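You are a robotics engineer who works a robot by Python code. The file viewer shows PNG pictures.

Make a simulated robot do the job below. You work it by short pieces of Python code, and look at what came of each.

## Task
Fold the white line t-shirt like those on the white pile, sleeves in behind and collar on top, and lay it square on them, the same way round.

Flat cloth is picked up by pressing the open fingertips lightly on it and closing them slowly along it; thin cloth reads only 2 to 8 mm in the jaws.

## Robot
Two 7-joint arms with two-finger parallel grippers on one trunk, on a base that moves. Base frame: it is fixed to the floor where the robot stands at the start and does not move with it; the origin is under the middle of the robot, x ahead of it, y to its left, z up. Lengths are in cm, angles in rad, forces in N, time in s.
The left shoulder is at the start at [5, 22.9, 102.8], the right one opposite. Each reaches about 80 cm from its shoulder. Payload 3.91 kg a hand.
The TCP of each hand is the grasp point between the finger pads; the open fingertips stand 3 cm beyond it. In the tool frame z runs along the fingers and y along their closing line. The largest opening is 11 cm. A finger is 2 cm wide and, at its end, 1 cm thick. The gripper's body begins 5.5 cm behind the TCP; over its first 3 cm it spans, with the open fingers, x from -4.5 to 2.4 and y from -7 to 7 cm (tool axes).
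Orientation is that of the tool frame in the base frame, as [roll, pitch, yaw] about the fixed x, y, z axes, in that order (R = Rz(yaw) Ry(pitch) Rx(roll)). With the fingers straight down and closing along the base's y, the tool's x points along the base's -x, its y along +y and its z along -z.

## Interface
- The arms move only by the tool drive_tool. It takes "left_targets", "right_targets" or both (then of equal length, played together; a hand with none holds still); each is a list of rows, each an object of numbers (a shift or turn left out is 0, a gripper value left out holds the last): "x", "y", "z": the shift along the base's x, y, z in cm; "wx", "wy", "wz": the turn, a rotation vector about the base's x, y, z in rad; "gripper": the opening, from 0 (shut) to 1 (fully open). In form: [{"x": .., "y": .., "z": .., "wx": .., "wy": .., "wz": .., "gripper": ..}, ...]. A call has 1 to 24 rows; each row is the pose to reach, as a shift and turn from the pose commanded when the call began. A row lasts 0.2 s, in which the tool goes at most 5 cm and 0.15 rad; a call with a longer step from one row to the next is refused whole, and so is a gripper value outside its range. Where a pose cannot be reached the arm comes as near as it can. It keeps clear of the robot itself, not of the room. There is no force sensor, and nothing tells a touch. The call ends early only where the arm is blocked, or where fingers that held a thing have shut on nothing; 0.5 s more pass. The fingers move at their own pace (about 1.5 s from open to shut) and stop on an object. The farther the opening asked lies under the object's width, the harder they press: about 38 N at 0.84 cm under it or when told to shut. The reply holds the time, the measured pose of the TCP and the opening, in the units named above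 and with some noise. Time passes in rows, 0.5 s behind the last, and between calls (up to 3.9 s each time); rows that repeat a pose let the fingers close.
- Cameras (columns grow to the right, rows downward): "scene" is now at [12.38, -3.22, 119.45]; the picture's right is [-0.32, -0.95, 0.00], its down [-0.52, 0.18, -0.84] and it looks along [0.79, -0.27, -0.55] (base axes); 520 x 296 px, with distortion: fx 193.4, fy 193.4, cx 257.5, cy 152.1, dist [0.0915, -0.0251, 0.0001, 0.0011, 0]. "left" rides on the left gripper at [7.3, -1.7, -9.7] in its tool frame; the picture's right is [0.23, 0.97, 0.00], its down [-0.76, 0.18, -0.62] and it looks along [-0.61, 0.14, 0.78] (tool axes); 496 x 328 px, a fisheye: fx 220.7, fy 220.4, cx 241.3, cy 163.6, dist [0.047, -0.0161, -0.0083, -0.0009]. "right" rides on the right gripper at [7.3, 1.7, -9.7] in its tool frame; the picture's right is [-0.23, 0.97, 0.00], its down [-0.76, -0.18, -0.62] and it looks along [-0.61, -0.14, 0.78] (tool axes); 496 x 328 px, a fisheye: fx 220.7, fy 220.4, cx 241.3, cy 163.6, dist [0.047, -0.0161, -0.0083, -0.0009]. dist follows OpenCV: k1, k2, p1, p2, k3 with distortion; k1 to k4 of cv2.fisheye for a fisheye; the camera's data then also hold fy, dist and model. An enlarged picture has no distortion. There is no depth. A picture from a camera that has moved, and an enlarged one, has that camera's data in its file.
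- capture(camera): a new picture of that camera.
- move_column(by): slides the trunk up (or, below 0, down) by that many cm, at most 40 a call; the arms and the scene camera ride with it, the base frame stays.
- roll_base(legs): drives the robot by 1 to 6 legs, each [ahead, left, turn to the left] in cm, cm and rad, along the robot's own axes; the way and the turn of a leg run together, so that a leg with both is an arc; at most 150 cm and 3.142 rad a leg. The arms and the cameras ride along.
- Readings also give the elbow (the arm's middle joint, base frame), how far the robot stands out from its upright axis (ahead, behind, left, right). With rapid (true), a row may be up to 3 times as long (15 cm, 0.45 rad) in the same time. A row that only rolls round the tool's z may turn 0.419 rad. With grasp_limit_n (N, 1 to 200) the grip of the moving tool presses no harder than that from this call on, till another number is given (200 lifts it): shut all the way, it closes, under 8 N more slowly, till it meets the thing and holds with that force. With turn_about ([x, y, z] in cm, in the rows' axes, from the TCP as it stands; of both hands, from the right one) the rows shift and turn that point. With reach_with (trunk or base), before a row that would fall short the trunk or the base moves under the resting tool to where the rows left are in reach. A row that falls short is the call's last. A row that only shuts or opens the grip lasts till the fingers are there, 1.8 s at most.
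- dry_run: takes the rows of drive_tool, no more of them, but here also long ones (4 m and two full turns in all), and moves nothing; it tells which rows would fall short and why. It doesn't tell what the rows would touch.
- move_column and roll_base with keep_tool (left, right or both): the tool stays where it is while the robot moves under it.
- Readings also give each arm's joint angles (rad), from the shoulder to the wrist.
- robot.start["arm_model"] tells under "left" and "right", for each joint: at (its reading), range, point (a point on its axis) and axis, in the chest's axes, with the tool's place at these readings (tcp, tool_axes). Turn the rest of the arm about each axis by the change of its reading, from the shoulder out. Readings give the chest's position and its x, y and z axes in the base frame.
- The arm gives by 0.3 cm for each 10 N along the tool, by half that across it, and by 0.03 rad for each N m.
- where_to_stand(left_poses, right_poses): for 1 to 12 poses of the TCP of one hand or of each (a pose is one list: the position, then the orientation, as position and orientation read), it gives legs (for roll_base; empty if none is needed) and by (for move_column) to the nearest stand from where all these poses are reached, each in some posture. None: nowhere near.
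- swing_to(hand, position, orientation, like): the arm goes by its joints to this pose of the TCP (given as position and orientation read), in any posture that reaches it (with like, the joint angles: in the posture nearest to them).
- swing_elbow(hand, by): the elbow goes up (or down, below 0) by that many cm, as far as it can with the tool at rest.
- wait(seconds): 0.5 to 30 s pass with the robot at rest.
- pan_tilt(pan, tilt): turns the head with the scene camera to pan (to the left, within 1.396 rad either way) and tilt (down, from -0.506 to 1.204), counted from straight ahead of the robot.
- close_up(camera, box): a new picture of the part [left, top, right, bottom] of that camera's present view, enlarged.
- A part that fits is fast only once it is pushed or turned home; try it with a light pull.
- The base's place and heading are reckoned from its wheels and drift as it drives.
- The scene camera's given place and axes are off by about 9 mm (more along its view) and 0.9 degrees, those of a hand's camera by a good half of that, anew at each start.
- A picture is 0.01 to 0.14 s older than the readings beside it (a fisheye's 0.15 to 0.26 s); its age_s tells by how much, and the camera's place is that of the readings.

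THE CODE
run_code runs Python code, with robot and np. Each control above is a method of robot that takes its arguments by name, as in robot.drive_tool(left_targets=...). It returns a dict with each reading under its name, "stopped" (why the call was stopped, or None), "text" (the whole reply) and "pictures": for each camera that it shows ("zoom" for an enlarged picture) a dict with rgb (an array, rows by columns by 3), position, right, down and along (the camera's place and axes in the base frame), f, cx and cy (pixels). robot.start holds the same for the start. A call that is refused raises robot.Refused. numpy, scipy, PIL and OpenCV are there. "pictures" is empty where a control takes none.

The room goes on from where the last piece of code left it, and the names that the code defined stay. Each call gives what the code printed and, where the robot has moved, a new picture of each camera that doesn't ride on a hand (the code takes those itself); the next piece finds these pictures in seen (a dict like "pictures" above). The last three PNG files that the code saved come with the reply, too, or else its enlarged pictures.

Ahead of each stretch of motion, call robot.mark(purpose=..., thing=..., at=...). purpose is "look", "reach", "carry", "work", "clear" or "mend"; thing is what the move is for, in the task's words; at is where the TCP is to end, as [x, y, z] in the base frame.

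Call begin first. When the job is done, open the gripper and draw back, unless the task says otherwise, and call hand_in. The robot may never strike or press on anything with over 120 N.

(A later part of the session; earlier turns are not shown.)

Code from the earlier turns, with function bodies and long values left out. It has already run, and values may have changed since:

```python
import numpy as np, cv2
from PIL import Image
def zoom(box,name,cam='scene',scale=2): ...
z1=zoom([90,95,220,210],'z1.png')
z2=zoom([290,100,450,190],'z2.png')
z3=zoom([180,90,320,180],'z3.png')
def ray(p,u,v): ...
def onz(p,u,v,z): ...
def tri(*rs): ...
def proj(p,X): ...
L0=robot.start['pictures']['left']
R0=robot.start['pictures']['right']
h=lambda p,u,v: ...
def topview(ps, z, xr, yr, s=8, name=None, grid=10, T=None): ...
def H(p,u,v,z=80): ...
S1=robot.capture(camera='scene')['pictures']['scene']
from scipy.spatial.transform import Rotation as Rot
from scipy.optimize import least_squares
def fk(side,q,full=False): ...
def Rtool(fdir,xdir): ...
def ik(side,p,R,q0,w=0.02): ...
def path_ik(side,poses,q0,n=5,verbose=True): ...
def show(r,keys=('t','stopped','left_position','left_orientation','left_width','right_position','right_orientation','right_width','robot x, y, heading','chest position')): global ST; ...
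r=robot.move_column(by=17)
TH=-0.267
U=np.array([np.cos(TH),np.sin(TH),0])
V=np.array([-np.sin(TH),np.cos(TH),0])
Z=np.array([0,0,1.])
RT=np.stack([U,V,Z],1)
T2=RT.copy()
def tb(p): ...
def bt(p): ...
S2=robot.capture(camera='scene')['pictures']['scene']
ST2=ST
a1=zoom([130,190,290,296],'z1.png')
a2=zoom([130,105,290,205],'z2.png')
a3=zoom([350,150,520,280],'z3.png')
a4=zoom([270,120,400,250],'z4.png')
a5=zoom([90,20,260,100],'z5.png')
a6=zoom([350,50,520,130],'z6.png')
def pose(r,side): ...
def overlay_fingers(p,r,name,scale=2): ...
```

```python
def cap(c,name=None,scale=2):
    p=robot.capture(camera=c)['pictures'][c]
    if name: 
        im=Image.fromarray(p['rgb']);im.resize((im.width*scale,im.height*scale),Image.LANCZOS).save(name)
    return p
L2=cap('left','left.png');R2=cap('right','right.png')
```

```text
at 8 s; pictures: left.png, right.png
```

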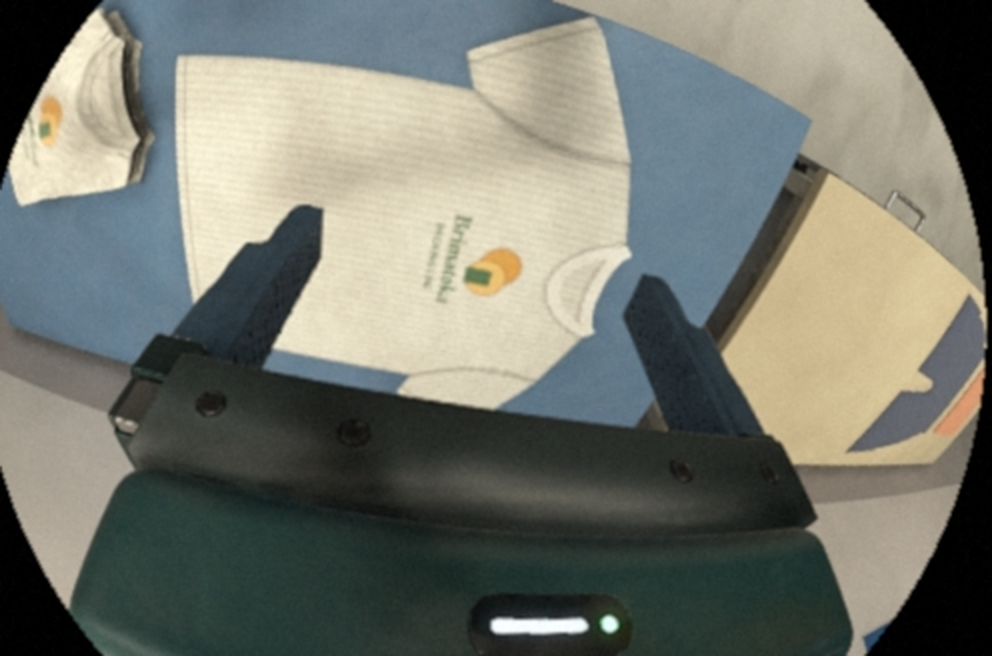

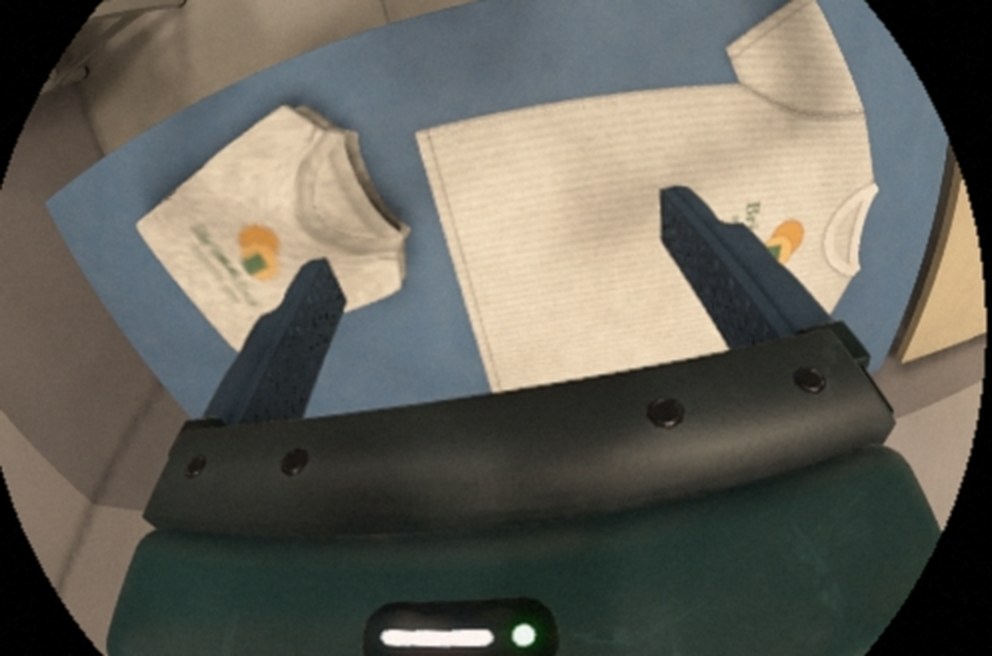

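```python
ST0=robot.start
def corr(p,d,dbase=None):
    # d: mount error in the camera's own axes (3 cm, 3 rad)
    q=dict(p);C=np.stack([p['right'],p['down'],p['along']],1).astype(float)
    pos=np.array(p['position'])+C@d[:3];C=C@Rot.from_rotvec(d[3:]).as_matrix()
    if dbase is not None:
        Rb=Rot.from_rotvec([0,0,dbase[2]]).as_matrix();pos=Rb@pos+np.array([dbase[0],dbase[1],0]);C=Rb@C
    q['position']=pos;q['right'],q['down'],q['along']=C.T
    return q
# (picture, camera, stand, name, u, v) in 2x pixels
OBS=[(z3,'scene',0,'hemN',831,487),(z3,'scene',0,'hemF',699,128),(z1,'scene',0,'tipN',278,543),(z1,'scene',0,'inN',594,425),(z1,'scene',0,'pitN',587,379),(z1,'scene',0,'shN',248,355),(z1,'scene',0,'colN',272,254),(z1,'scene',0,'tipF',660,42),(z1,'scene',0,'inF',765,67),(z1,'scene',0,'pitF',742,85),
(S1,'scene',0,'hemN',777,87),(S1,'scene',0,'tipN',349,84),(S1,'scene',0,'inN',470,66),(S1,'scene',0,'pitN',469,43),
(L0,'left',0,'hemN',104,230),(L0,'left',0,'tipN',533,315),(L0,'left',0,'inN',392,322),(L0,'left',0,'pitN',392,352),
(R0,'right',0,'hemN',432,343),(R0,'right',0,'tipN',868,277),
(a1,'scene',1,'tipN',259,560),(a1,'scene',1,'inN',611,350),(a1,'scene',1,'pitN',585,256),(a1,'scene',1,'shN',161,180),
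(a2,'scene',1,'colN',148,475),(a2,'scene',1,'colF',244,301),(a2,'scene',1,'tipF',562,72),(a2,'scene',1,'inF',705,124),(a2,'scene',1,'pitF',678,159),
(a4,'scene',1,'hemN',682,524),(a4,'scene',1,'hemF',488,57),(a3,'scene',1,'hemN',334,398),
(L2,'left',1,'hemN',177,57),(L2,'left',1,'tipN',595,16),(L2,'left',1,'inN',468,52),(L2,'left',1,'pitN',472,90),(L2,'left',1,'shN',630,162),(L2,'left',1,'colN',632,257),(L2,'left',1,'colF',594,334),(L2,'left',1,'pitF',408,375),
(R2,'right',1,'hemN',416,133),(R2,'right',1,'inN',727,47),(R2,'right',1,'pitN',739,84),(R2,'right',1,'colN',878,187),(R2,'right',1,'colF',859,270),
# pile, top shirt
(z2,'scene',0,'P_shN',428,433),(a3,'scene',1,'P_shN',697,515),(R2,'right',1,'P_shN',285,106),
(z2,'scene',0,'P_colN',257,387),(a3,'scene',1,'P_colN',515,415),
(z2,'scene',0,'P_colF',120,238),(a3,'scene',1,'P_colF',351,201),
(z2,'scene',0,'P_shF',134,168),(a3,'scene',1,'P_shF',353,112),(R2,'right',1,'P_shF',401,289),
(z2,'scene',0,'P_foF',572,116),(a3,'scene',1,'P_foF',732,59),(L2,'left',1,'P_foF',20,205),
(z2,'scene',0,'P_foN',968,330),(R0,'right',0,'P_foN',100,340),(R2,'right',1,'P_foN',137,224),
(z2,'scene',0,'P_green',520,229),(a3,'scene',1,'P_green',708,217),(R2,'right',1,'P_green',254,263),(L2,'left',1,'P_green',45,130),
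]
FO=[(a5,'scene',ST2,'left',1,-1,273,386),(a5,'scene',ST2,'left',1,1,232,421),(a5,'scene',ST2,'left',-1,1,771,417),
(a6,'scene',ST2,'right',1,1,243,486),(a6,'scene',ST2,'right',-1,-1,759,433),(a6,'scene',ST2,'right',-1,1,836,485),
(z2,'scene',ST0,'right',-1,-1,395,199),(z2,'scene',ST0,'right',-1,1,447,232),(z3,'scene',ST0,'right',1,1,785,377),(z1,'scene',ST0,'left',-1,1,332,213),
(L0,'left',ST0,'left',-1,1,323,207),(L0,'left',ST0,'left',-1,-1,321,258),(L0,'left',ST0,'left',1,1,642,277),(L0,'left',ST0,'left',1,-1,625,317),
(R0,'right',ST0,'right',-1,1,325,258),(R0,'right',ST0,'right',-1,-1,346,303),(R0,'right',ST0,'right',1,1,661,188),(R0,'right',ST0,'right',1,-1,661,240)]
names=sorted({o[3] for o in OBS})
X0={}
for n in names:
    o=[o for o in OBS if o[3]==n][-1];X0[n]=H(o[0],o[4],o[5],85 if n.startswith('P_') else 80)
CI={'scene':0,'left':1,'right':2}
def unpack(x):
    return x[:18].reshape(3,6),x[18:21],x[21],{n:x[22+3*i:25+3*i] for i,n in enumerate(names)}
def res(x):
    D,db,zt,X=unpack(x);r=[]
    for p,c,s,n,u,v in OBS:
        q=corr(p,D[CI[c]],db if s==0 else None)
        uv=proj(q,X[n])[0];sg=(1.0 if p['f']>300 else 0.7)*(2.5 if n.startswith('P_') else 1)
        r+=list((uv-(np.array([u,v])+.5)/2+.5)/sg)
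    for p,c,st,side,s,xx,u,v in FO:
        t,R=pose(st,side);P=t+R@np.array([xx*0.95,s*st[side+'_width']/2,3])
        uv=proj(corr(p,D[CI[c]]),P)[0];sg=(p['f']*0.3/30 if c=='scene' else 2)
        r+=list((uv-(np.array([u,v])+.5)/2+.5)/sg)
    for n in names:
        if not n.startswith('P_'): r.append((X[n][2]-zt)/0.15)
    r+=list(D[0,:3]/0.9)+list(D[0,3:]/0.012)+list(D[1:,:3].ravel()/0.45)+list(D[1:,3:].ravel()/0.008)+list(db/np.array([0.7,0.7,0.01]))
    return np.array(r)
x0=np.r_[np.zeros(21),80,np.concatenate([X0[n] for n in names])]
s=least_squares(res,x0,loss='soft_l1')
D,db,zt,XP=unpack(s.x)
np.set_printoptions(precision=3)
print(D,db,zt,np.sqrt(np.mean(s.fun**2)))
cov=np.linalg.inv(s.jac.T@s.jac);print('sd zt',np.sqrt(cov[21,21]))
np.set_printoptions(precision=2)
for n in names: print(n,bt(XP[n]))
print(np.round(s.fun[:2*len(OBS)+2*len(FO)],1))
```

```text
[[-0.334 -0.546  1.359 -0.004 -0.008  0.002]
 [-0.35   0.264  0.009  0.018  0.017  0.012]
 [-0.317  0.371  0.467 -0.008 -0.002  0.   ]] [-0.165 -0.162 -0.003] 80.17919983930038 0.6317155695422245
sd zt 0.33164004430300237
P_colF [ 76.7  -20.46  84.2 ]
P_colN [ 62.43 -23.43  83.86]
P_foF [ 88.59 -53.26  85.59]
P_foN [ 62.67 -58.11  85.36]
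P_green [ 74.85 -42.37  84.88]
P_shF [ 83.61 -23.05  85.23]
P_shN [ 56.79 -28.64  85.14]
colF [98.41 54.05 80.13]
colN [82.78 54.2  80.15]
hemF [114.59 -16.38  80.21]
hemN [ 65.22 -15.94  80.13]
inF [120.08  23.09  80.17]
inN [60.83 23.55 80.18]
pitF [115.02  24.76  80.17]
pitN [65.39 25.29 80.12]
shN [69.32 48.18 80.26]
tipF [128.51  36.41  80.2 ]
tipN [52.44 37.08 80.27]
[ 0.2 -0.3  0.5  0.1 -0.8  0.4  0.1  0.7  0.7  0.7  0.1  0.4 -0.1 -0.1  0.1  0.4  0.2 -0.3 -0.3 -0.4 -0.6 -0.1  2.  -0.1  0.1 -1.6 -0.4 -0.8 -1.2 -0.7 -1.6
  0.2  0.8  0.1  0.6  0.9 -0.1  0.2 -0.7 -0.5 -0.9  0.  -0.1  0.1  1.1 -0.3  0.2  0.2  0.2  0.1  0.5 -0.8 -0.  -0.2 -0.2  0.2  1.   0.3 -0.2 -0.1 -0.6 -0.
 -0.2 -0.6  0.9 -0.9 -1.3  0.6 -0.5 -0.5  0.6 -0.4  0.4  0.9  0.2 -1.   0.3 -0.4  1.   0.3 -0.5 -0.3 -0.2  1.2  0.7 -0.5  0.8  2.   1.1 -0.6 -0.7  0.1  0.2
  0.1 -0.8  0.4 -0.1  0.1  0.1 -0.1 -0.2  0.2  0.3 -0.2  0.  -0.1 -0.1  0.1 -0.2  0.   0.3 -0.2 -0.5  0.1 -0.3 -0.2 -0.2  0.3 -0.4  0.4 -0.5 -0.  -0.8  0.4
  0.4  0.  -0.4  0.5 -0.3 -0.1  0.1 -1.2  0.1 -1.2 -0.5 -1.5  0.1  0.6 -0.4  0.4 -0.3  0.4 -0.3  0.5 -0.2  0.6  0.4  0.6 -0.4 -0.9 -0.1  0.8 -0.2  0.8 -0.
 -0.7 -0.9 -0.1  0.7 -0.2  0.8 -0.5 -0.7  0.1 -0.4  0.2]
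at 8 s; pictures: none, as the robot has not moved
```

```python
from scipy.interpolate import CubicSpline, PchipInterpolator
CMD={}
def sync(r=None):
    r=r or ST
    for s in('left','right'):
        p,R=pose(r,s);CMD[s]=[bt(p),RT.T@R,CMD.get(s,[0,0,r[s+'_width']/11])[2]]
def tp(side,r=None):
    p,R=pose(r or ST,side);return bt(p),RT.T@R
def rows_for(side,tr):
    p0,R0,g0=CMD[side];out=[]
    for p,R,g in tr:
        d=tb(np.array(p)-p0);w=tb(Rot.from_matrix(R@R0.T).as_rotvec())
        out.append(dict(x=float(d[0]),y=float(d[1]),z=float(d[2]),wx=float(w[0]),wy=float(w[1]),wz=float(w[2]),gripper=float(np.clip(g,0,1))))
    return out
def steps(side,tr):
    P=[CMD[side][0]]+[np.array(t[0]) for t in tr];Rs=[CMD[side][1]]+[t[1] for t in tr]
    return max(np.linalg.norm(P[i+1]-P[i]) for i in range(len(tr))),max(Rot.from_matrix(Rs[i+1]@Rs[i].T).magnitude() for i in range(len(tr)))
def go(left=None,right=None,dry=False,**kw):
    a={}
    if left is not None:a['left_targets']=rows_for('left',left)
    if right is not None:a['right_targets']=rows_for('right',right)
    if dry:
        print([ (s,np.round(steps(s,t),3)) for s,t in(('left',left),('right',right)) if t is not None])
        r=robot.dry_run(**a);print(r['text']);return r
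    r=robot.drive_tool(**a,**kw)
    global ST;ST=r
    for s,t in(('left',left),('right',right)):
        if t is not None: CMD[s]=[np.array(t[-1][0],float),t[-1][1],t[-1][2]]
    rep(r);return r
def rep(r):
    print('t',r['t'],'stopped',r['stopped'],'chest z',r['chest position'][2])
    for s in('left','right'):
        p,R=tp(s,r);print('  ',s,p,'off',p-CMD[s][0],'rot off',np.round(Rot.from_matrix(R@CMD[s][1].T).as_rotvec(),3).tolist(),'w',r[s+'_width'],'q',np.array(r[s+'_joint angles']))
def ease(n,a=0.25):
    t=np.linspace(0,1,401);v=np.minimum(1,np.minimum(t/a,(1-t)/a));v=v*v*(3-2*v)
    c=np.r_[0,np.cumsum((v[1:]+v[:-1])/2)];c/=c[-1]
    return np.interp(np.arange(1,n+1)/n,t,c)
def traj(side,wps,n,ts=None,a=0.25,start=None):
    # wps: list of (p,R,g); smooth path from the commanded pose
    st=start or CMD[side]
    W=[st]+list(wps);P=np.array([w[0] for w in W],float)
    Rv=np.array([Rot.from_matrix(w[1]@st[1].T).as_rotvec() for w in W]);G=np.array([w[2] for w in W],float)
    if ts is None:
        d=np.maximum(np.linalg.norm(np.diff(P,axis=0),axis=1),30*np.linalg.norm(np.diff(Rv,axis=0),axis=1))+1e-3
        ts=np.r_[0,np.cumsum(d)]/d.sum()
    else: ts=np.r_[0,ts]
    s=ease(n,a) if a else np.arange(1,n+1)/n
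    f=PchipInterpolator(ts,np.c_[P,Rv,G])(s)
    return [(x[:3],Rot.from_rotvec(x[3:6]).as_matrix()@st[1],x[6]) for x in f]
def Rin(side,tilt=0.0):
    return Rtool([np.sin(tilt),0,-np.cos(tilt)],[0,-1 if side=='left' else 1,0])
sync();print(CMD)
UA=76.8;VL=48.6;VR=-13.9
tl=traj('left',[([UA,VL,94],Rin('left'),0.55),([UA,VL,87],Rin('left'),0.55)],18)
tr=traj('right',[([UA,VR,94],Rin('right'),0.55),([UA,VR,87],Rin('right'),0.55)],18)
go(tl,tr,dry=True)
go([([UA,VL,82.8],Rin('left'),0.55)],[([UA,VR,82.8],Rin('right'),0.55)],dry=True);
```

```text
{'left': [array([ 65.35,  26.  , 127.84]), array([[-1.  , -0.01,  0.01],
       [-0.01,  1.  , -0.01],
       [-0.  , -0.01, -1.  ]]), 1.000909090909091], 'right': [array([ 61.11,  -6.33, 124.  ]), array([[-1.  , -0.01, -0.  ],
       [-0.01,  1.  ,  0.  ],
       [-0.  ,  0.  , -1.  ]]), 1.000909090909091]}
[('left', array([4.12, 0.21])), ('right', array([3.28, 0.21]))]
every row is in reach
[('left', array([51.67,  1.56])), ('right', array([44.73,  1.58]))]
every row is in reach
at 8 s; pictures: scene
```

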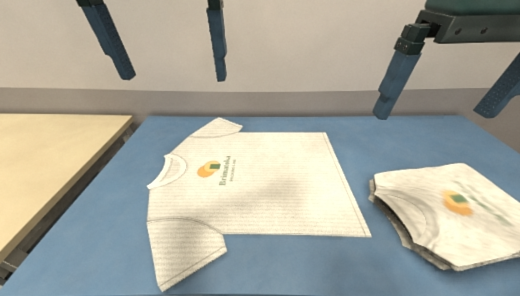

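```python
def both(u,z,tilt,g=0,vl=None,vr=None):
    return ([u,VL if vl is None else vl,z],Rin('left',tilt),g),([u,VR if vr is None else vr,z],Rin('right',tilt),g)
for tl_top in (0.3,0.6,0.9):
    seq=[both(UA,83,0),both(72,110,tl_top/2),both(62,136,tl_top),both(87,108,0.5),both(60,83,0.8)]
    go([s[0] for s in seq],[s[1] for s in seq],dry=True)
ch=bt(ST['chest position']);print(ch)
for cz in(120,128):
  for side,i in(('left',0),('right',1)):
    seq=[both(UA,95,0),both(UA,83,0),both(72,110,0.3),both(62,136,0.6),both(87,108,0.5),both(73,95,0.7),both(60,83,0.8)]
    path_ik(side,[(np.array(s[i][0])-[ch[0],ch[1],cz],s[i][1]) for s in seq],ST[side+'_joint angles'])
```

```text
[('left', array([51.5 ,  1.56])), ('right', array([44.55,  1.58]))]
left hand would fall short: row 5 (row 5: joint 5 at its end (1 is at the shoulder); short by 8.3 cm and 0.07 rad; another posture of the arm reaches the last pose; with reach_with the robot looks for a place from which the rows are in reach)
right hand would fall short: row 5 (row 5: joint 5 at its end (1 is at the shoulder); short by 8.9 cm and 0.07 rad; another posture of the arm reaches the last pose; with reach_with the robot looks for a place from which the rows are in reach)
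[('left', array([51.5 ,  1.56])), ('right', array([44.55,  1.58]))]
left hand would fall short: row 5 (row 5: joint 5 at its end (1 is at the shoulder); short by 7.9 cm and 0.07 rad; another posture of the arm reaches the last pose; with reach_with the robot looks for a place from which the rows are in reach)
right hand would fall short: row 5 (row 5: joint 5 at its end (1 is at the shoulder); short by 8.9 cm and 0.07 rad; another posture of the arm reaches the last pose; with reach_with the robot looks for a place from which the rows are in reach)
[('left', array([51.5 ,  1.56])), ('right', array([44.55,  1.58]))]
left hand would fall short: row 5 (row 5: joint 5 at its end (1 is at the shoulder); short by 7.9 cm and 0.07 rad; another posture of the arm reaches the last pose; with reach_with the robot looks for a place from which the rows are in reach)
right hand would fall short: row 5 (row 5: joint 5 at its end (1 is at the shoulder); short by 8.9 cm and 0.07 rad; another posture of the arm reaches the last pose; with reach_with the robot looks for a place from which the rows are in reach)
[ 25.24  14.6  119.84]
left [ 51.56  34.   -25.  ] q [ 1.51  0.94 -1.68  1.45 -1.59  1.42 -1.06] err 0.00 0.000 worst 0.00 elbow [24.77 46.83 -1.34]
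left [ 51.56  34.   -37.  ] q [ 1.3   0.85 -1.74  1.29 -1.65  1.17 -1.1 ] err 0.00 0.000 worst 0.00 elbow [26.13 44.83 -6.17]
left [ 46.76  34.   -10.  ] q [ 1.75  1.22 -1.52  1.9  -1.63  1.53 -0.89] err 0.00 0.000 worst 0.00 elbow [17.29 51.34  2.31]
left [36.76 34.   16.  ] q [ 2.25  1.17 -1.2   1.86 -1.4   1.99 -0.84] err 0.00 0.000 worst 0.00 elbow [15.21 50.77  9.19]
left [ 61.76  34.   -12.  ] q [ 1.64  0.92 -1.53  1.4  -1.79  1.24 -1.05] err 0.00 0.000 worst 0.00 elbow [25.39 46.29  1.49]
left [ 47.76  34.   -25.  ] q [ 1.32  1.35 -1.66  2.09 -2.41  0.87 -0.5 ] err 0.00 0.000 worst 0.00 elbow [13.44 52.71 -2.32]
left [ 34.76  34.   -37.  ] q [-0.63  0.65  0.11  2.22 -2.86  0.78 -1.14] err 0.00 0.000 worst 0.00 elbow [ -7.81  41.73 -21.13]
right [ 51.56 -28.5  -25.  ] q [ 1.51  0.85 -1.67  1.5  -1.6   1.42 -0.92] err 0.00 0.000 worst 0.00 elbow [ 26.81 -44.97  -1.51]
right [ 51.56 -28.5  -37.  ] q [ 1.3   0.77 -1.74  1.34 -1.69  1.19 -0.95] err 0.00 0.000 worst 0.00 elbow [ 27.8  -42.95  -6.57]
right [ 46.76 -28.5  -10.  ] q [ 1.76  1.1  -1.53  1.95 -1.64  1.54 -0.72] err 0.00 0.000 worst 0.00 elbow [ 20.45 -49.69   2.97]
right [ 36.76 -28.5   16.  ] q [ 2.27  1.06 -1.21  1.91 -1.37  1.97 -0.66] err 0.00 0.000 worst 0.00 elbow [ 17.5  -48.97  11.37]
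right [ 61.76 -28.5  -12.  ] q [ 1.65  0.83 -1.55  1.46 -1.83  1.26 -0.91] err 0.00 0.000 worst 0.00 elbow [ 27.3  -44.44   1.9 ]
right [ 47.76 -28.5  -25.  ] q [ 1.34  1.21 -1.68  2.14 -2.5   1.01 -0.34] err 0.00 0.000 worst 0.00 elbow [ 17.29 -51.26  -3.14]
right [ 34.76 -28.5  -37.  ] q [-0.46 -0.17  0.31  2.27 -2.86  1.04 -1.97] err 0.00 0.000 worst 0.83 elbow [ -6.79 -18.33 -28.37]
left [ 51.56  34.   -33.  ] q [ 1.36  0.89 -1.71  1.36 -1.64  1.26 -1.08] err 0.00 0.000 worst 0.00 elbow [25.54 45.76 -4.58]
left [ 51.56  34.   -45.  ] q [ 1.15  0.73 -1.74  1.07 -1.65  1.03 -1.18] err 0.00 0.000 worst 0.00 elbow [ 27.16  42.04 -10.39]
left [ 46.76  34.   -18.  ] q [ 1.57  1.25 -1.57  1.94 -1.76  1.35 -0.86] err 0.00 0.000 worst 0.00 elbow [16.8  51.64  0.03]
left [36.76 34.    8.  ] q [ 2.07  1.35 -1.18  2.11 -1.44  1.83 -0.8 ] err 0.00 0.000 worst 0.00 elbow [12.16 52.76  4.72]
left [ 61.76  34.   -20.  ] q [ 1.48  0.92 -1.55  1.41 -1.87  1.08 -1.01] err 0.00 0.000 worst 0.00 elbow [25.29 46.36 -1.71]
left [ 47.76  34.   -33.  ] q [ 1.08  1.26 -1.64  1.96 -2.66  0.75 -0.34] err 0.00 0.000 worst 0.00 elbow [15.05 51.78 -5.48]
left [ 34.76  34.   -45.  ] q [-0.56  0.45  0.07  1.96 -2.86  0.6  -1.38] err 0.00 0.000 worst 0.00 elbow [ -8.    36.46 -24.74]
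right [ 51.56 -28.5  -33.  ] q [ 1.36  0.81 -1.7   1.42 -1.68  1.27 -0.94] err 0.00 0.000 worst 0.00 elbow [ 27.34 -43.89  -5.02]
right [ 51.56 -28.5  -45.  ] q [ 1.15  0.66 -1.74  1.13 -1.72  1.05 -1.03] err 0.00 0.000 worst 0.00 elbow [ 28.4  -40.23 -10.83]
right [ 46.76 -28.5  -18.  ] q [ 1.58  1.13 -1.58  1.99 -1.8   1.38 -0.68] err 0.00 0.000 worst 0.00 elbow [ 20.15 -50.02   0.13]
right [ 36.76 -28.5    8.  ] q [ 2.1   1.21 -1.21  2.16 -1.43  1.83 -0.6 ] err 0.00 0.000 worst 0.00 elbow [ 15.63 -51.24   6.99]
right [ 61.76 -28.5  -20.  ] q [ 1.5   0.83 -1.57  1.46 -1.93  1.12 -0.86] err 0.00 0.000 worst 0.00 elbow [ 27.26 -44.51  -1.57]
right [ 47.76 -28.5  -33.  ] q [ 1.11  1.14 -1.67  2.01 -2.73  0.9  -0.22] err 0.00 0.000 worst 0.00 elbow [ 18.24 -50.17  -6.8 ]
right [ 34.76 -28.5  -45.  ] q [-0.44 -0.23  0.36  2.01 -2.77  0.81 -2.17] err 0.00 0.000 worst 1.06 elbow [ -6.16 -16.37 -28.24]
at 8 s; pictures: scene
```

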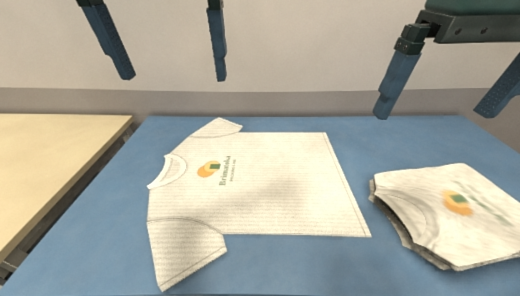

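```python
for ue,te in ((66,0.7),(64,0.6),(62,0.5),(60,0.4),(68,0.8),(62,0.6)):
    seq=[both(UA,83,0),both(72,110,0.3),both(67,136,0.6),both(92,108,0.5),both(80,96,0.5),both(ue,83,te)]
    r=robot.dry_run(left_targets=rows_for('left',[s[0] for s in seq]),right_targets=rows_for('right',[s[1] for s in seq]))
    print(ue,te,r['text'][:130].replace('\n',' '))
```

```text
66 0.7 left hand would fall short: row 6 (row 6: joint 5 at its end (1 is at the shoulder); short by 0.7 cm and 0.0 rad; another posture 
64 0.6 every row is in reach
62 0.5 every row is in reach
60 0.4 every row is in reach
68 0.8 left hand would fall short: row 6 (row 6: joint 5 at its end (1 is at the shoulder); short by 3.0 cm and 0.052 rad; another postur
62 0.6 right hand would fall short: row 6 (row 6: joint 5 at its end (1 is at the shoulder); short by 0.8 cm and 0.0 rad; another posture
at 8 s; pictures: scene
```

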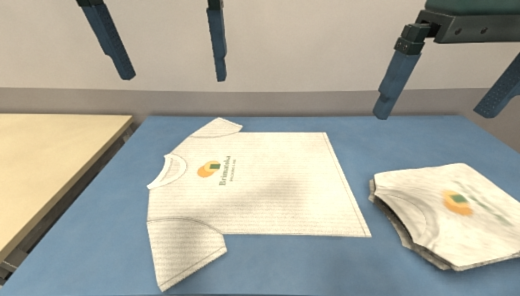

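```python
def curve(side,ctrl,R,g,n,a=0.25,rot_end=1.0,start=None):
    # Bezier path through control points (last is the goal), even speed with eased ends
    st=start or CMD[side]
    C=np.array([st[0]]+list(ctrl),float);t=np.linspace(0,1,300)
    from scipy.special import comb
    k=len(C)-1;B=sum(np.outer(comb(k,i)*t**i*(1-t)**(k-i),C[i]) for i in range(k+1))
    L=np.r_[0,np.cumsum(np.linalg.norm(np.diff(B,axis=0),axis=1))]+t*1e-6;L/=L[-1]
    s=ease(n,a) if a else np.arange(1,n+1)/n
    rv=Rot.from_matrix(R@st[1].T).as_rotvec();out=[]
    for x in s:
        y=min(1,x/rot_end)
        out.append((np.array([np.interp(x,L,B[:,i]) for i in range(3)]),Rot.from_rotvec(rv*y).as_matrix()@st[1],st[2]+(g-st[2])*y))
    return out
tl=curve('left',[[UA,VL,105],[UA,VL,87]],Rin('left'),0.55,17)
tr=curve('right',[[UA,VR,105],[UA,VR,87]],Rin('right'),0.55,17)
print(steps('left',tl),steps('right',tr))
robot.mark(purpose='reach',thing='white line t-shirt, shoulder and hem on the near fold line',at=tb([UA,VL,83]).tolist())
go(tl,tr)
L3=cap('left','left.png');R3=cap('right','right.png');ST3=ST
```

```text
(np.float64(3.871877865158655), 0.12277824864403357) (np.float64(3.2827134556455095), 0.12378072962050055)
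t 11.3 stopped None chest z 119.89
   left [76.74 48.54 87.06] off [-0.06 -0.06  0.06] rot off [-0.002, -0.001, -0.005] w 6.09 q [ 1.53  0.87 -1.96  1.37 -1.51  1.15 -1.08]
   right [ 76.8  -13.9   87.08] off [-0.   -0.    0.08] rot off [0.002, 0.002, 0.001] w 6.15 q [ 1.51  0.78 -1.93  1.42 -1.55  1.17 -0.94]
at 11 s; pictures: scene, left.png, right.png
```

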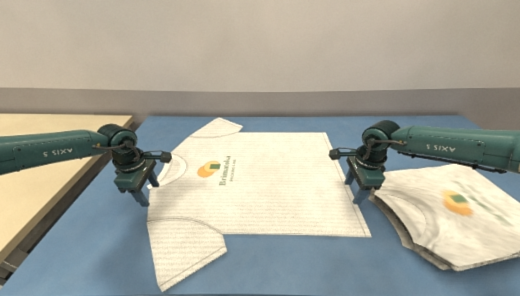

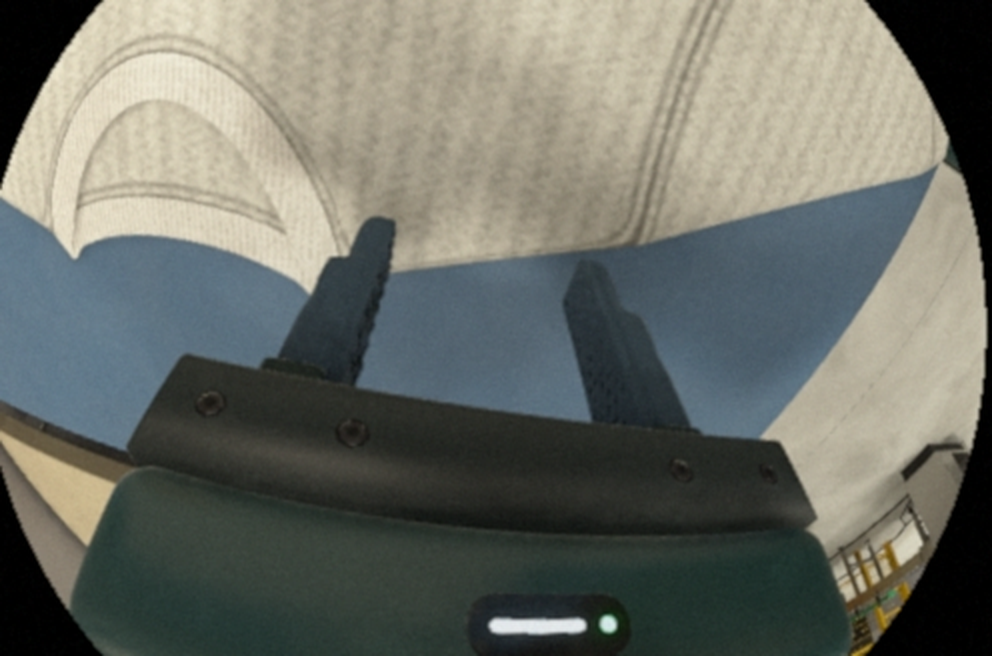

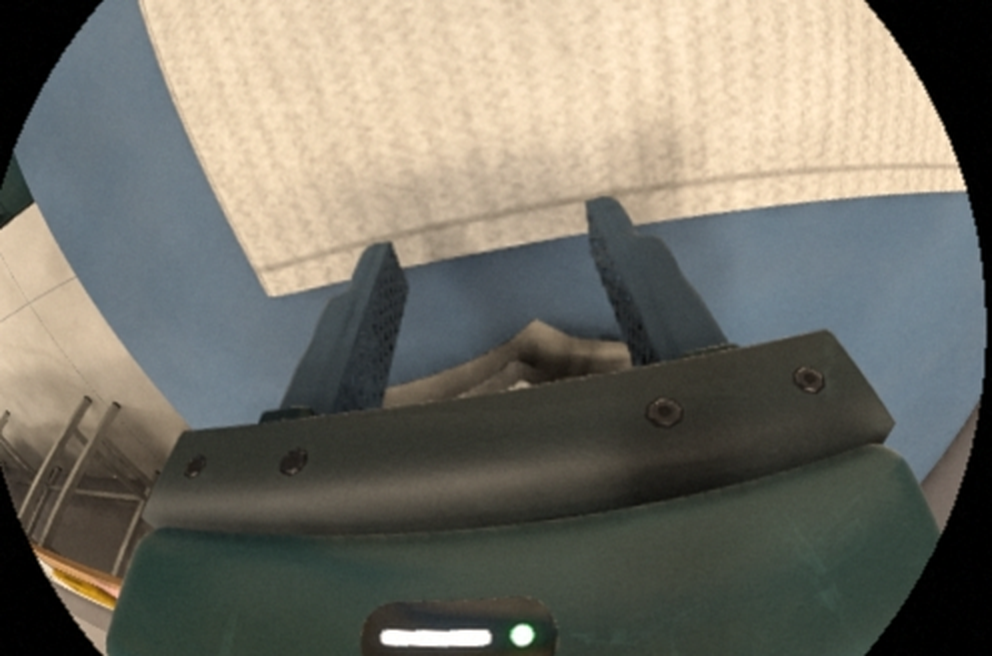

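```python
OBS+=[(L3,'left',1,'colF',75,259),(L3,'left',1,'shN',637,246),(R3,'right',1,'hemN',270,296)]
FO+=[(L3,'left',ST3,'left',-1,1,395,221),(L3,'left',ST3,'left',1,1,577,262),(L3,'left',ST3,'left',1,-1,563,302),(R3,'right',ST3,'right',-1,1,392,243),(R3,'right',ST3,'right',-1,-1,409,287),(R3,'right',ST3,'right',1,1,587,202)]
s=least_squares(res,s.x,loss='soft_l1');D,db,zt,XP=unpack(s.x)
print(np.round(D,3).tolist(),zt,np.sqrt(np.linalg.inv(s.jac.T@s.jac)[21,21]))
for n in names: print(n,bt(XP[n]))
print(s.fun[2*len(OBS)-6:2*len(OBS)])
cs=lambda p:corr(p,D[0]);cl=lambda p:corr(p,D[1]);cr=lambda p:corr(p,D[2])
A=topview([cl(L3)],zt,(60,100),(30,60),s=14,T=T2,grid=5);B=topview([cr(R3)],zt,(60,100),(-25,5),s=14,T=T2,grid=5)
Image.fromarray(np.hstack([A,B])).save('top.png')
```

```text
[[-0.461, -0.564, 1.443, -0.004, -0.005, 0.004], [-0.273, 0.233, 0.039, 0.014, 0.014, 0.014], [-0.315, 0.398, 0.545, -0.009, -0.003, 0.002]] 80.02989005089091 0.1834010743616942
P_colF [ 76.77 -20.55  84.11]
P_colN [ 62.47 -23.49  83.76]
P_foF [ 88.59 -53.47  85.51]
P_foN [ 62.68 -58.35  85.21]
P_green [ 74.87 -42.5   84.78]
P_shF [ 83.71 -23.17  85.14]
P_shN [ 56.82 -28.71  85.02]
colF [98.87 54.13 80.  ]
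colN [83.09 54.25 80.02]
hemF [114.86 -16.61  80.07]
hemN [ 65.27 -15.96  80.02]
inF [120.43  22.97  80.03]
inN [61.   23.61 80.04]
pitF [115.42  24.67  80.02]
pitN [65.59 25.35 79.98]
shN [69.7  48.33 80.  ]
tipF [128.92  36.3   80.05]
tipN [52.63 37.2  80.12]
[ 0.23 -0.22  0.34  0.48  0.23  0.36]
at 11 s; pictures: top.png
```

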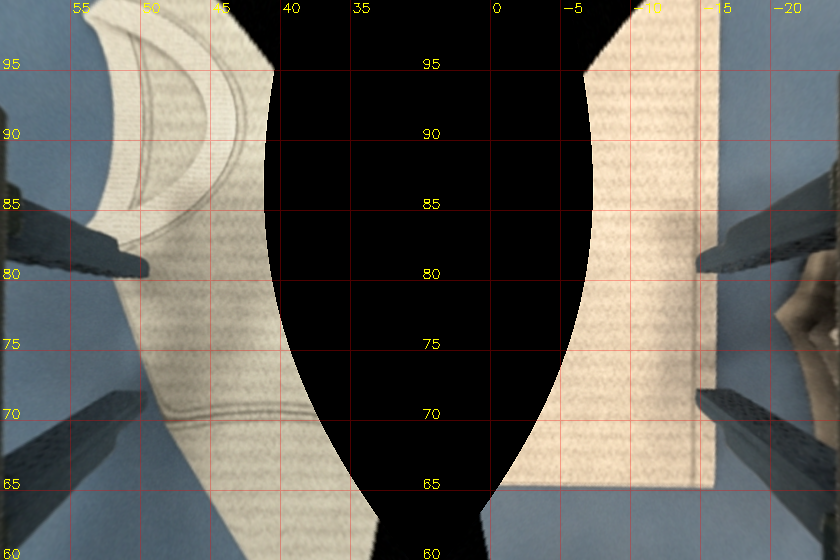

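```python
VL=48.2;VR=-13.8;UL=77.4;UR=76.7
tl=curve('left',[[UL,VL,85],[UL,VL,82.8]],Rin('left'),0.55,6,a=0.4)
tr=curve('right',[[UR,VR,85],[UR,VR,82.8]],Rin('right'),0.55,6,a=0.4)
go(tl,tr)
L4=cap('left','left.png');R4=cap('right','right.png')
```

```text
t 13.1 stopped None chest z 119.9
   left [77.4  48.14 83.44] off [ 0.   -0.06  0.64] rot off [-0.002, -0.009, -0.006] w 6.09 q [ 1.44  0.81 -1.96  1.28 -1.52  1.08 -1.1 ]
   right [ 76.7  -13.81  83.14] off [ 0.   -0.01  0.34] rot off [0.004, -0.004, 0.003] w 6.06 q [ 1.43  0.74 -1.94  1.35 -1.58  1.09 -0.95]
at 13 s; pictures: scene, left.png, right.png
```

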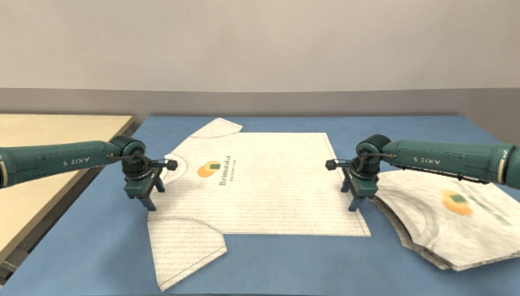

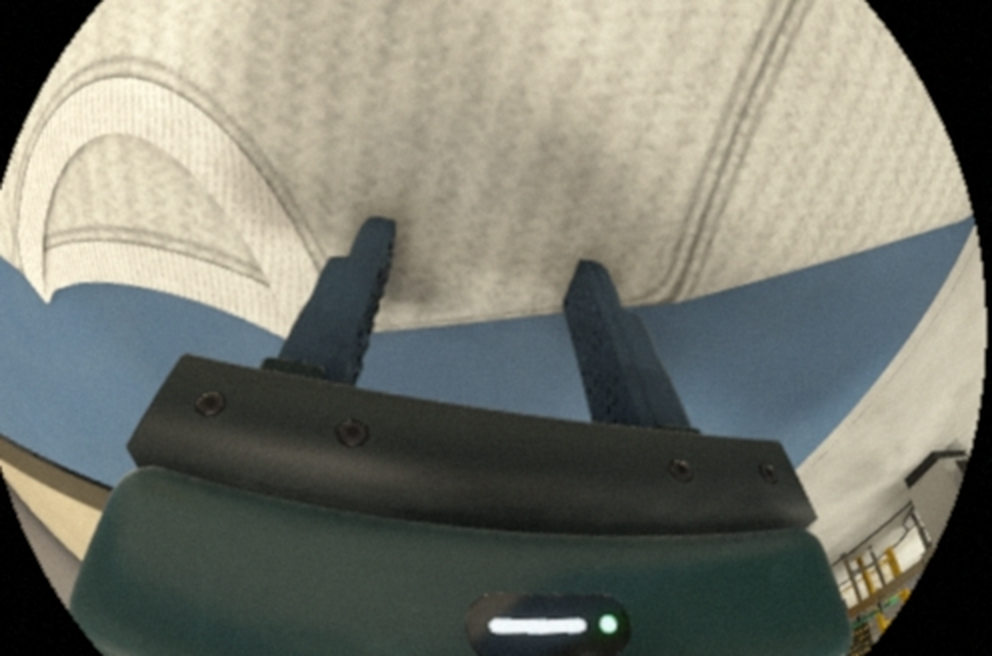

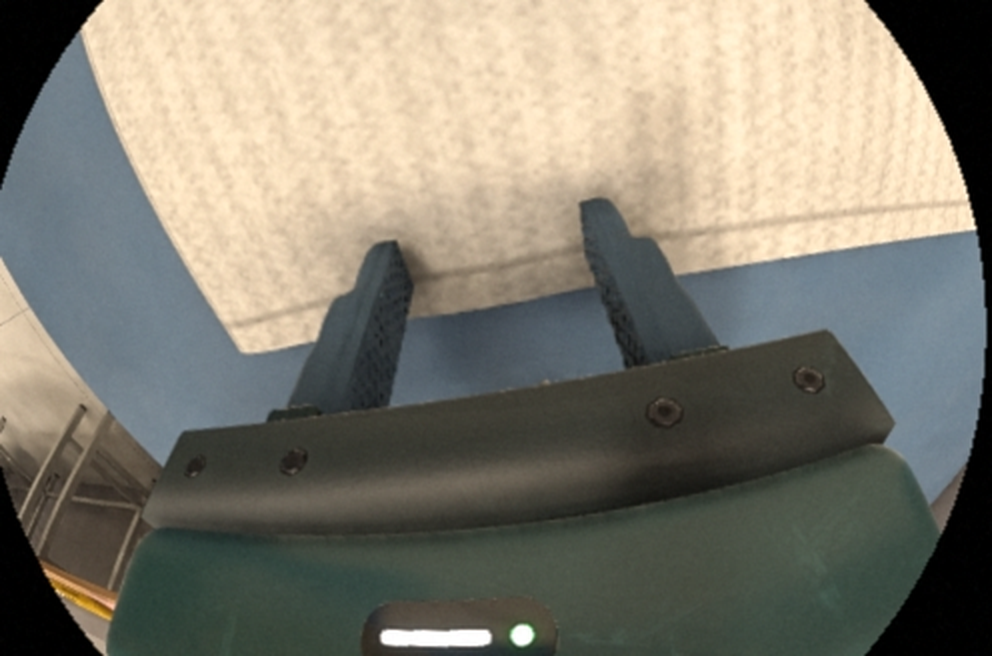

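```python
gs=list(np.linspace(0.5,0,11))+[0]
tl=[(np.array([UL,VL,83.1]),Rin('left'),g) for g in gs]
tr=[(np.array([UR,VR,82.8]),Rin('right'),g) for g in gs]
robot.mark(purpose='work',thing='white line t-shirt: pinch shoulder and hem',at=tb([UL,VL,83.1]).tolist())
go(tl,tr)
L5=cap('left','left.png');R5=cap('right','right.png')
```

```text
t 22.4 stopped None chest z 119.91
   left [77.46 48.09 83.49] off [ 0.06 -0.11  0.39] rot off [-0.0, -0.002, -0.004] w 0.66 q [ 1.44  0.8  -1.96  1.27 -1.51  1.09 -1.1 ]
   right [ 76.81 -13.74  83.18] off [0.11 0.06 0.38] rot off [0.004, -0.009, 0.001] w 0.33 q [ 1.43  0.74 -1.93  1.35 -1.58  1.09 -0.94]
at 22 s; pictures: scene, left.png, right.png
```

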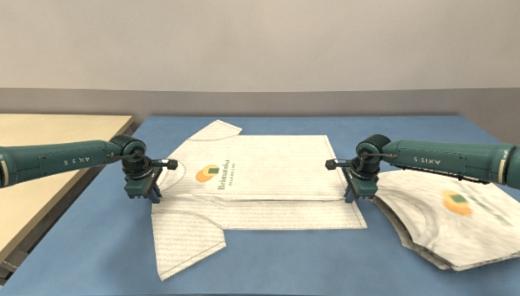

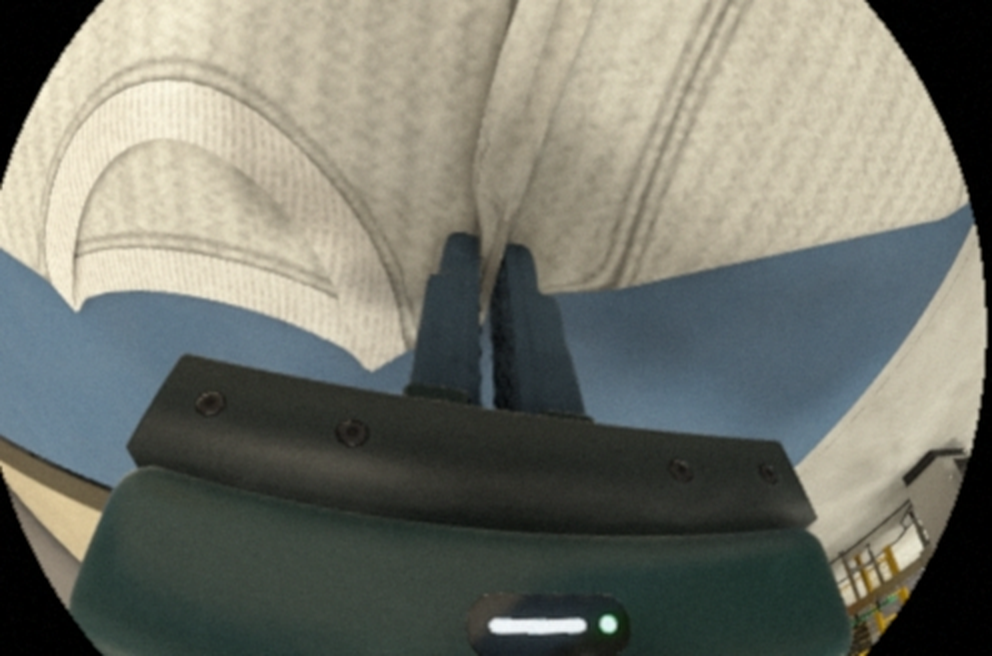

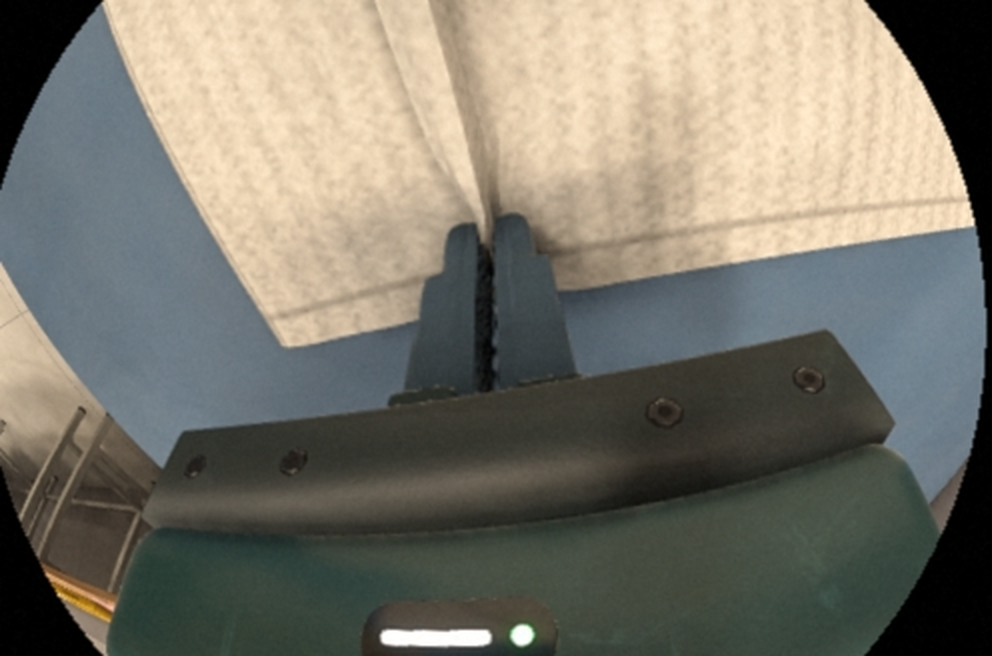

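```python
b1=zoom([300,170,400,240],'z1.png')
b2=zoom([110,80,330,200],'z2.png',cam='right')
S5=cap('scene')
b3=zoom([130,110,390,290],'z3.png')
topview([cs(S5),cs(b3),cs(b1)],zt,(45,135),(-30,65),s=9,name='top.png',T=T2);
for n in('z1.png','z2.png'): Image.open(n).save(n)
```

```text
z1.png 4.29 times; it has an f, cx and cy of its own (295, 520, 3) 829.5 -122.5 -73.8
z2.png 1.97 times; it has an f, cx and cy of its own (496, 496, 3) 434.3 304.0 304.4
z3.png 1.69 times; it has an f, cx and cy of its own (295, 520, 3) 326.8 256.5 70.8
at 22 s; pictures: top.png, z1.png, z2.png
```

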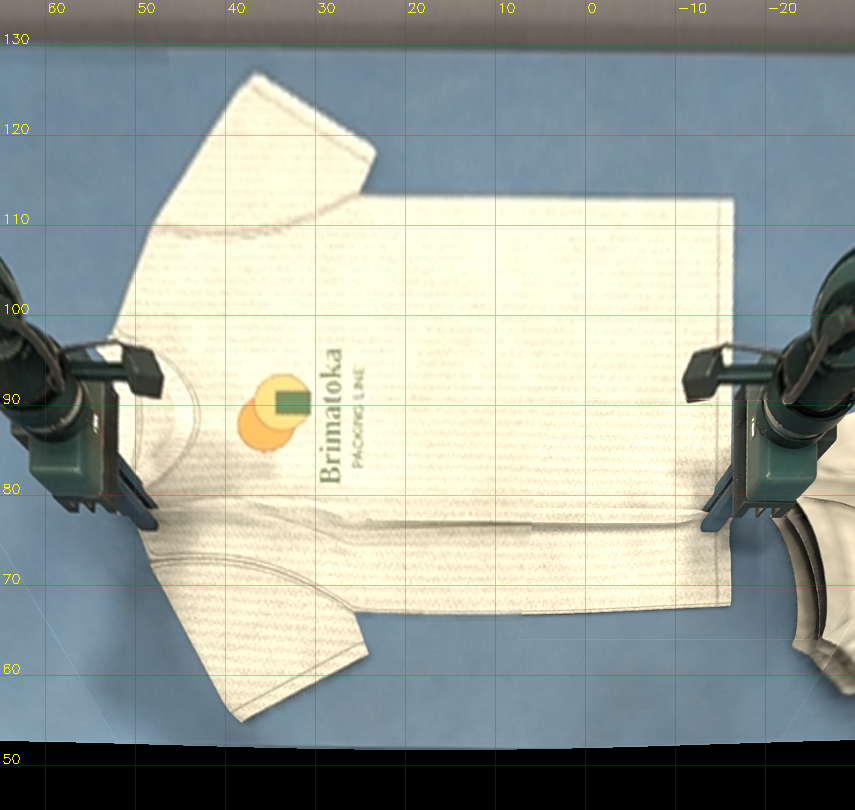

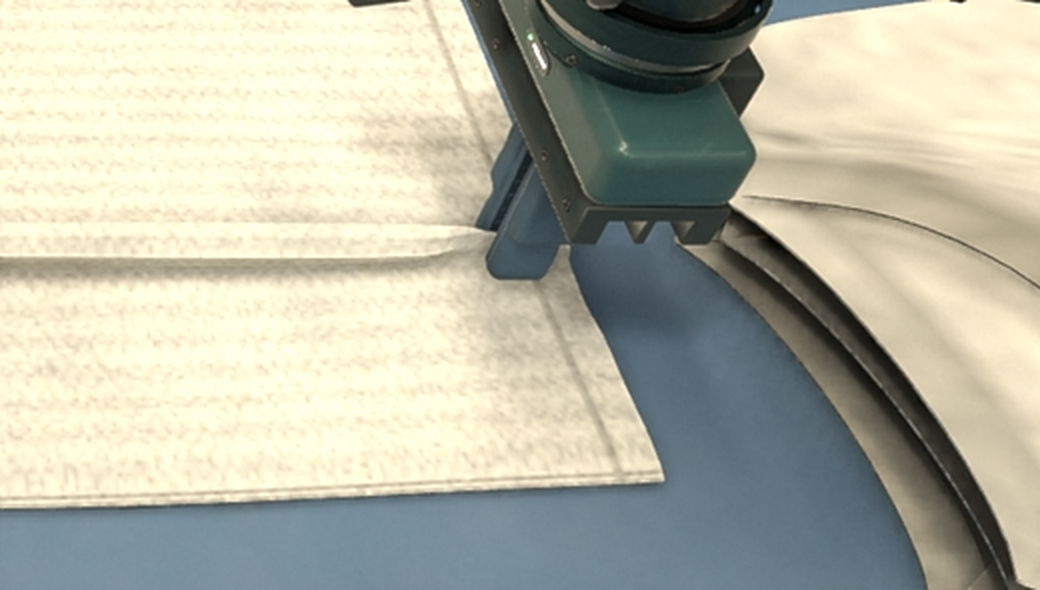

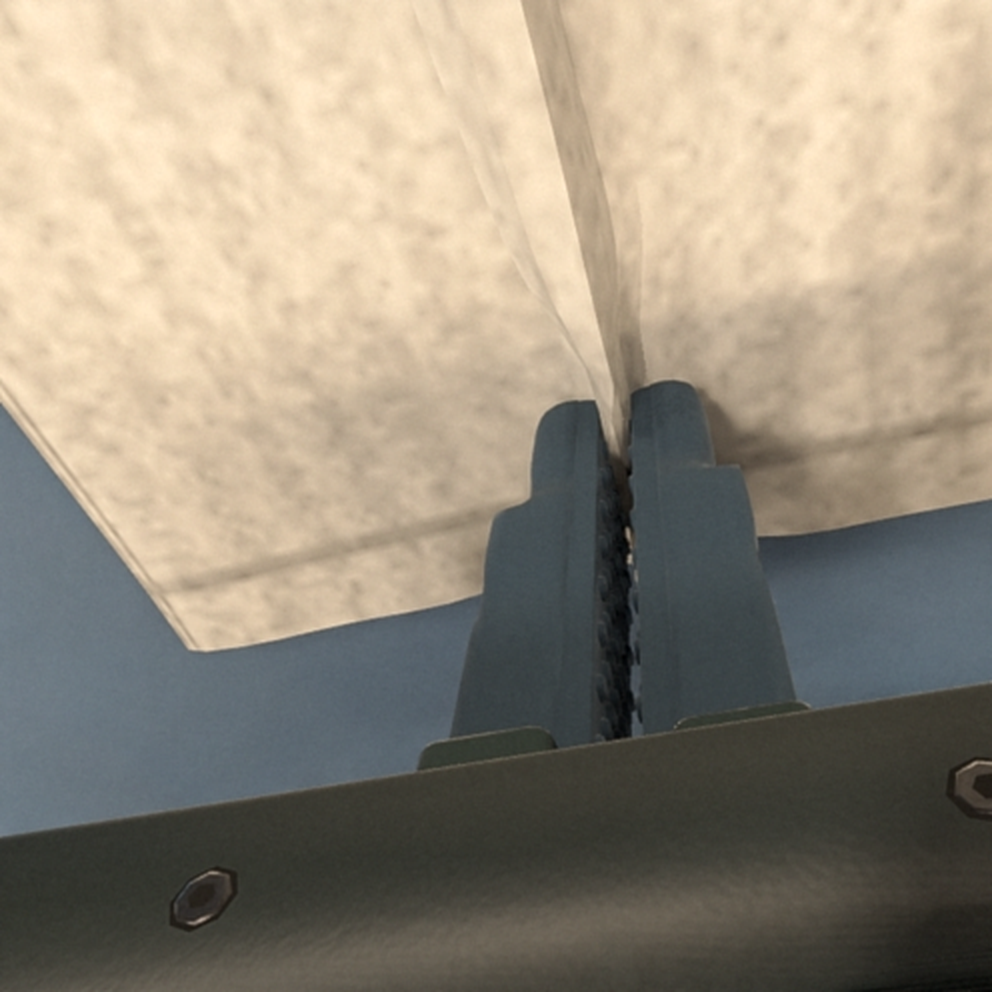

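```python
VL=48.4;VR=-14.0
tl=curve('left',[[UL,VL,92],[76,VL,102]],Rin('left',0.15),0,12)
tr=curve('right',[[UR,VR,92],[76,VR,101.7]],Rin('right',0.15),0,12)
robot.mark(purpose='work',thing='white line t-shirt: lift by the near fold line',at=tb([76,VL,102]).tolist())
go(tl,tr)
L5=cap('left','left.png');R5=cap('right','right.png')
b3=zoom([110,90,410,280],'z3.png')
```

```text
t 25.5 stopped None chest z 119.92
   left [ 75.94  48.36 102.08] off [-0.06 -0.04  0.08] rot off [-0.003, 0.003, -0.003] w 0.63 q [ 1.81  1.04 -1.86  1.65 -1.54  1.35 -0.98]
   right [ 76.   -13.96 101.79] off [-0.    0.04  0.09] rot off [0.002, -0.001, 0.003] w 0.33 q [ 1.8   0.95 -1.85  1.7  -1.55  1.34 -0.83]
z3.png 1.59 times; it has an f, cx and cy of its own (295, 520, 3) 308.2 256.9 98.0
at 26 s; pictures: scene, left.png, right.png, z3.png
```

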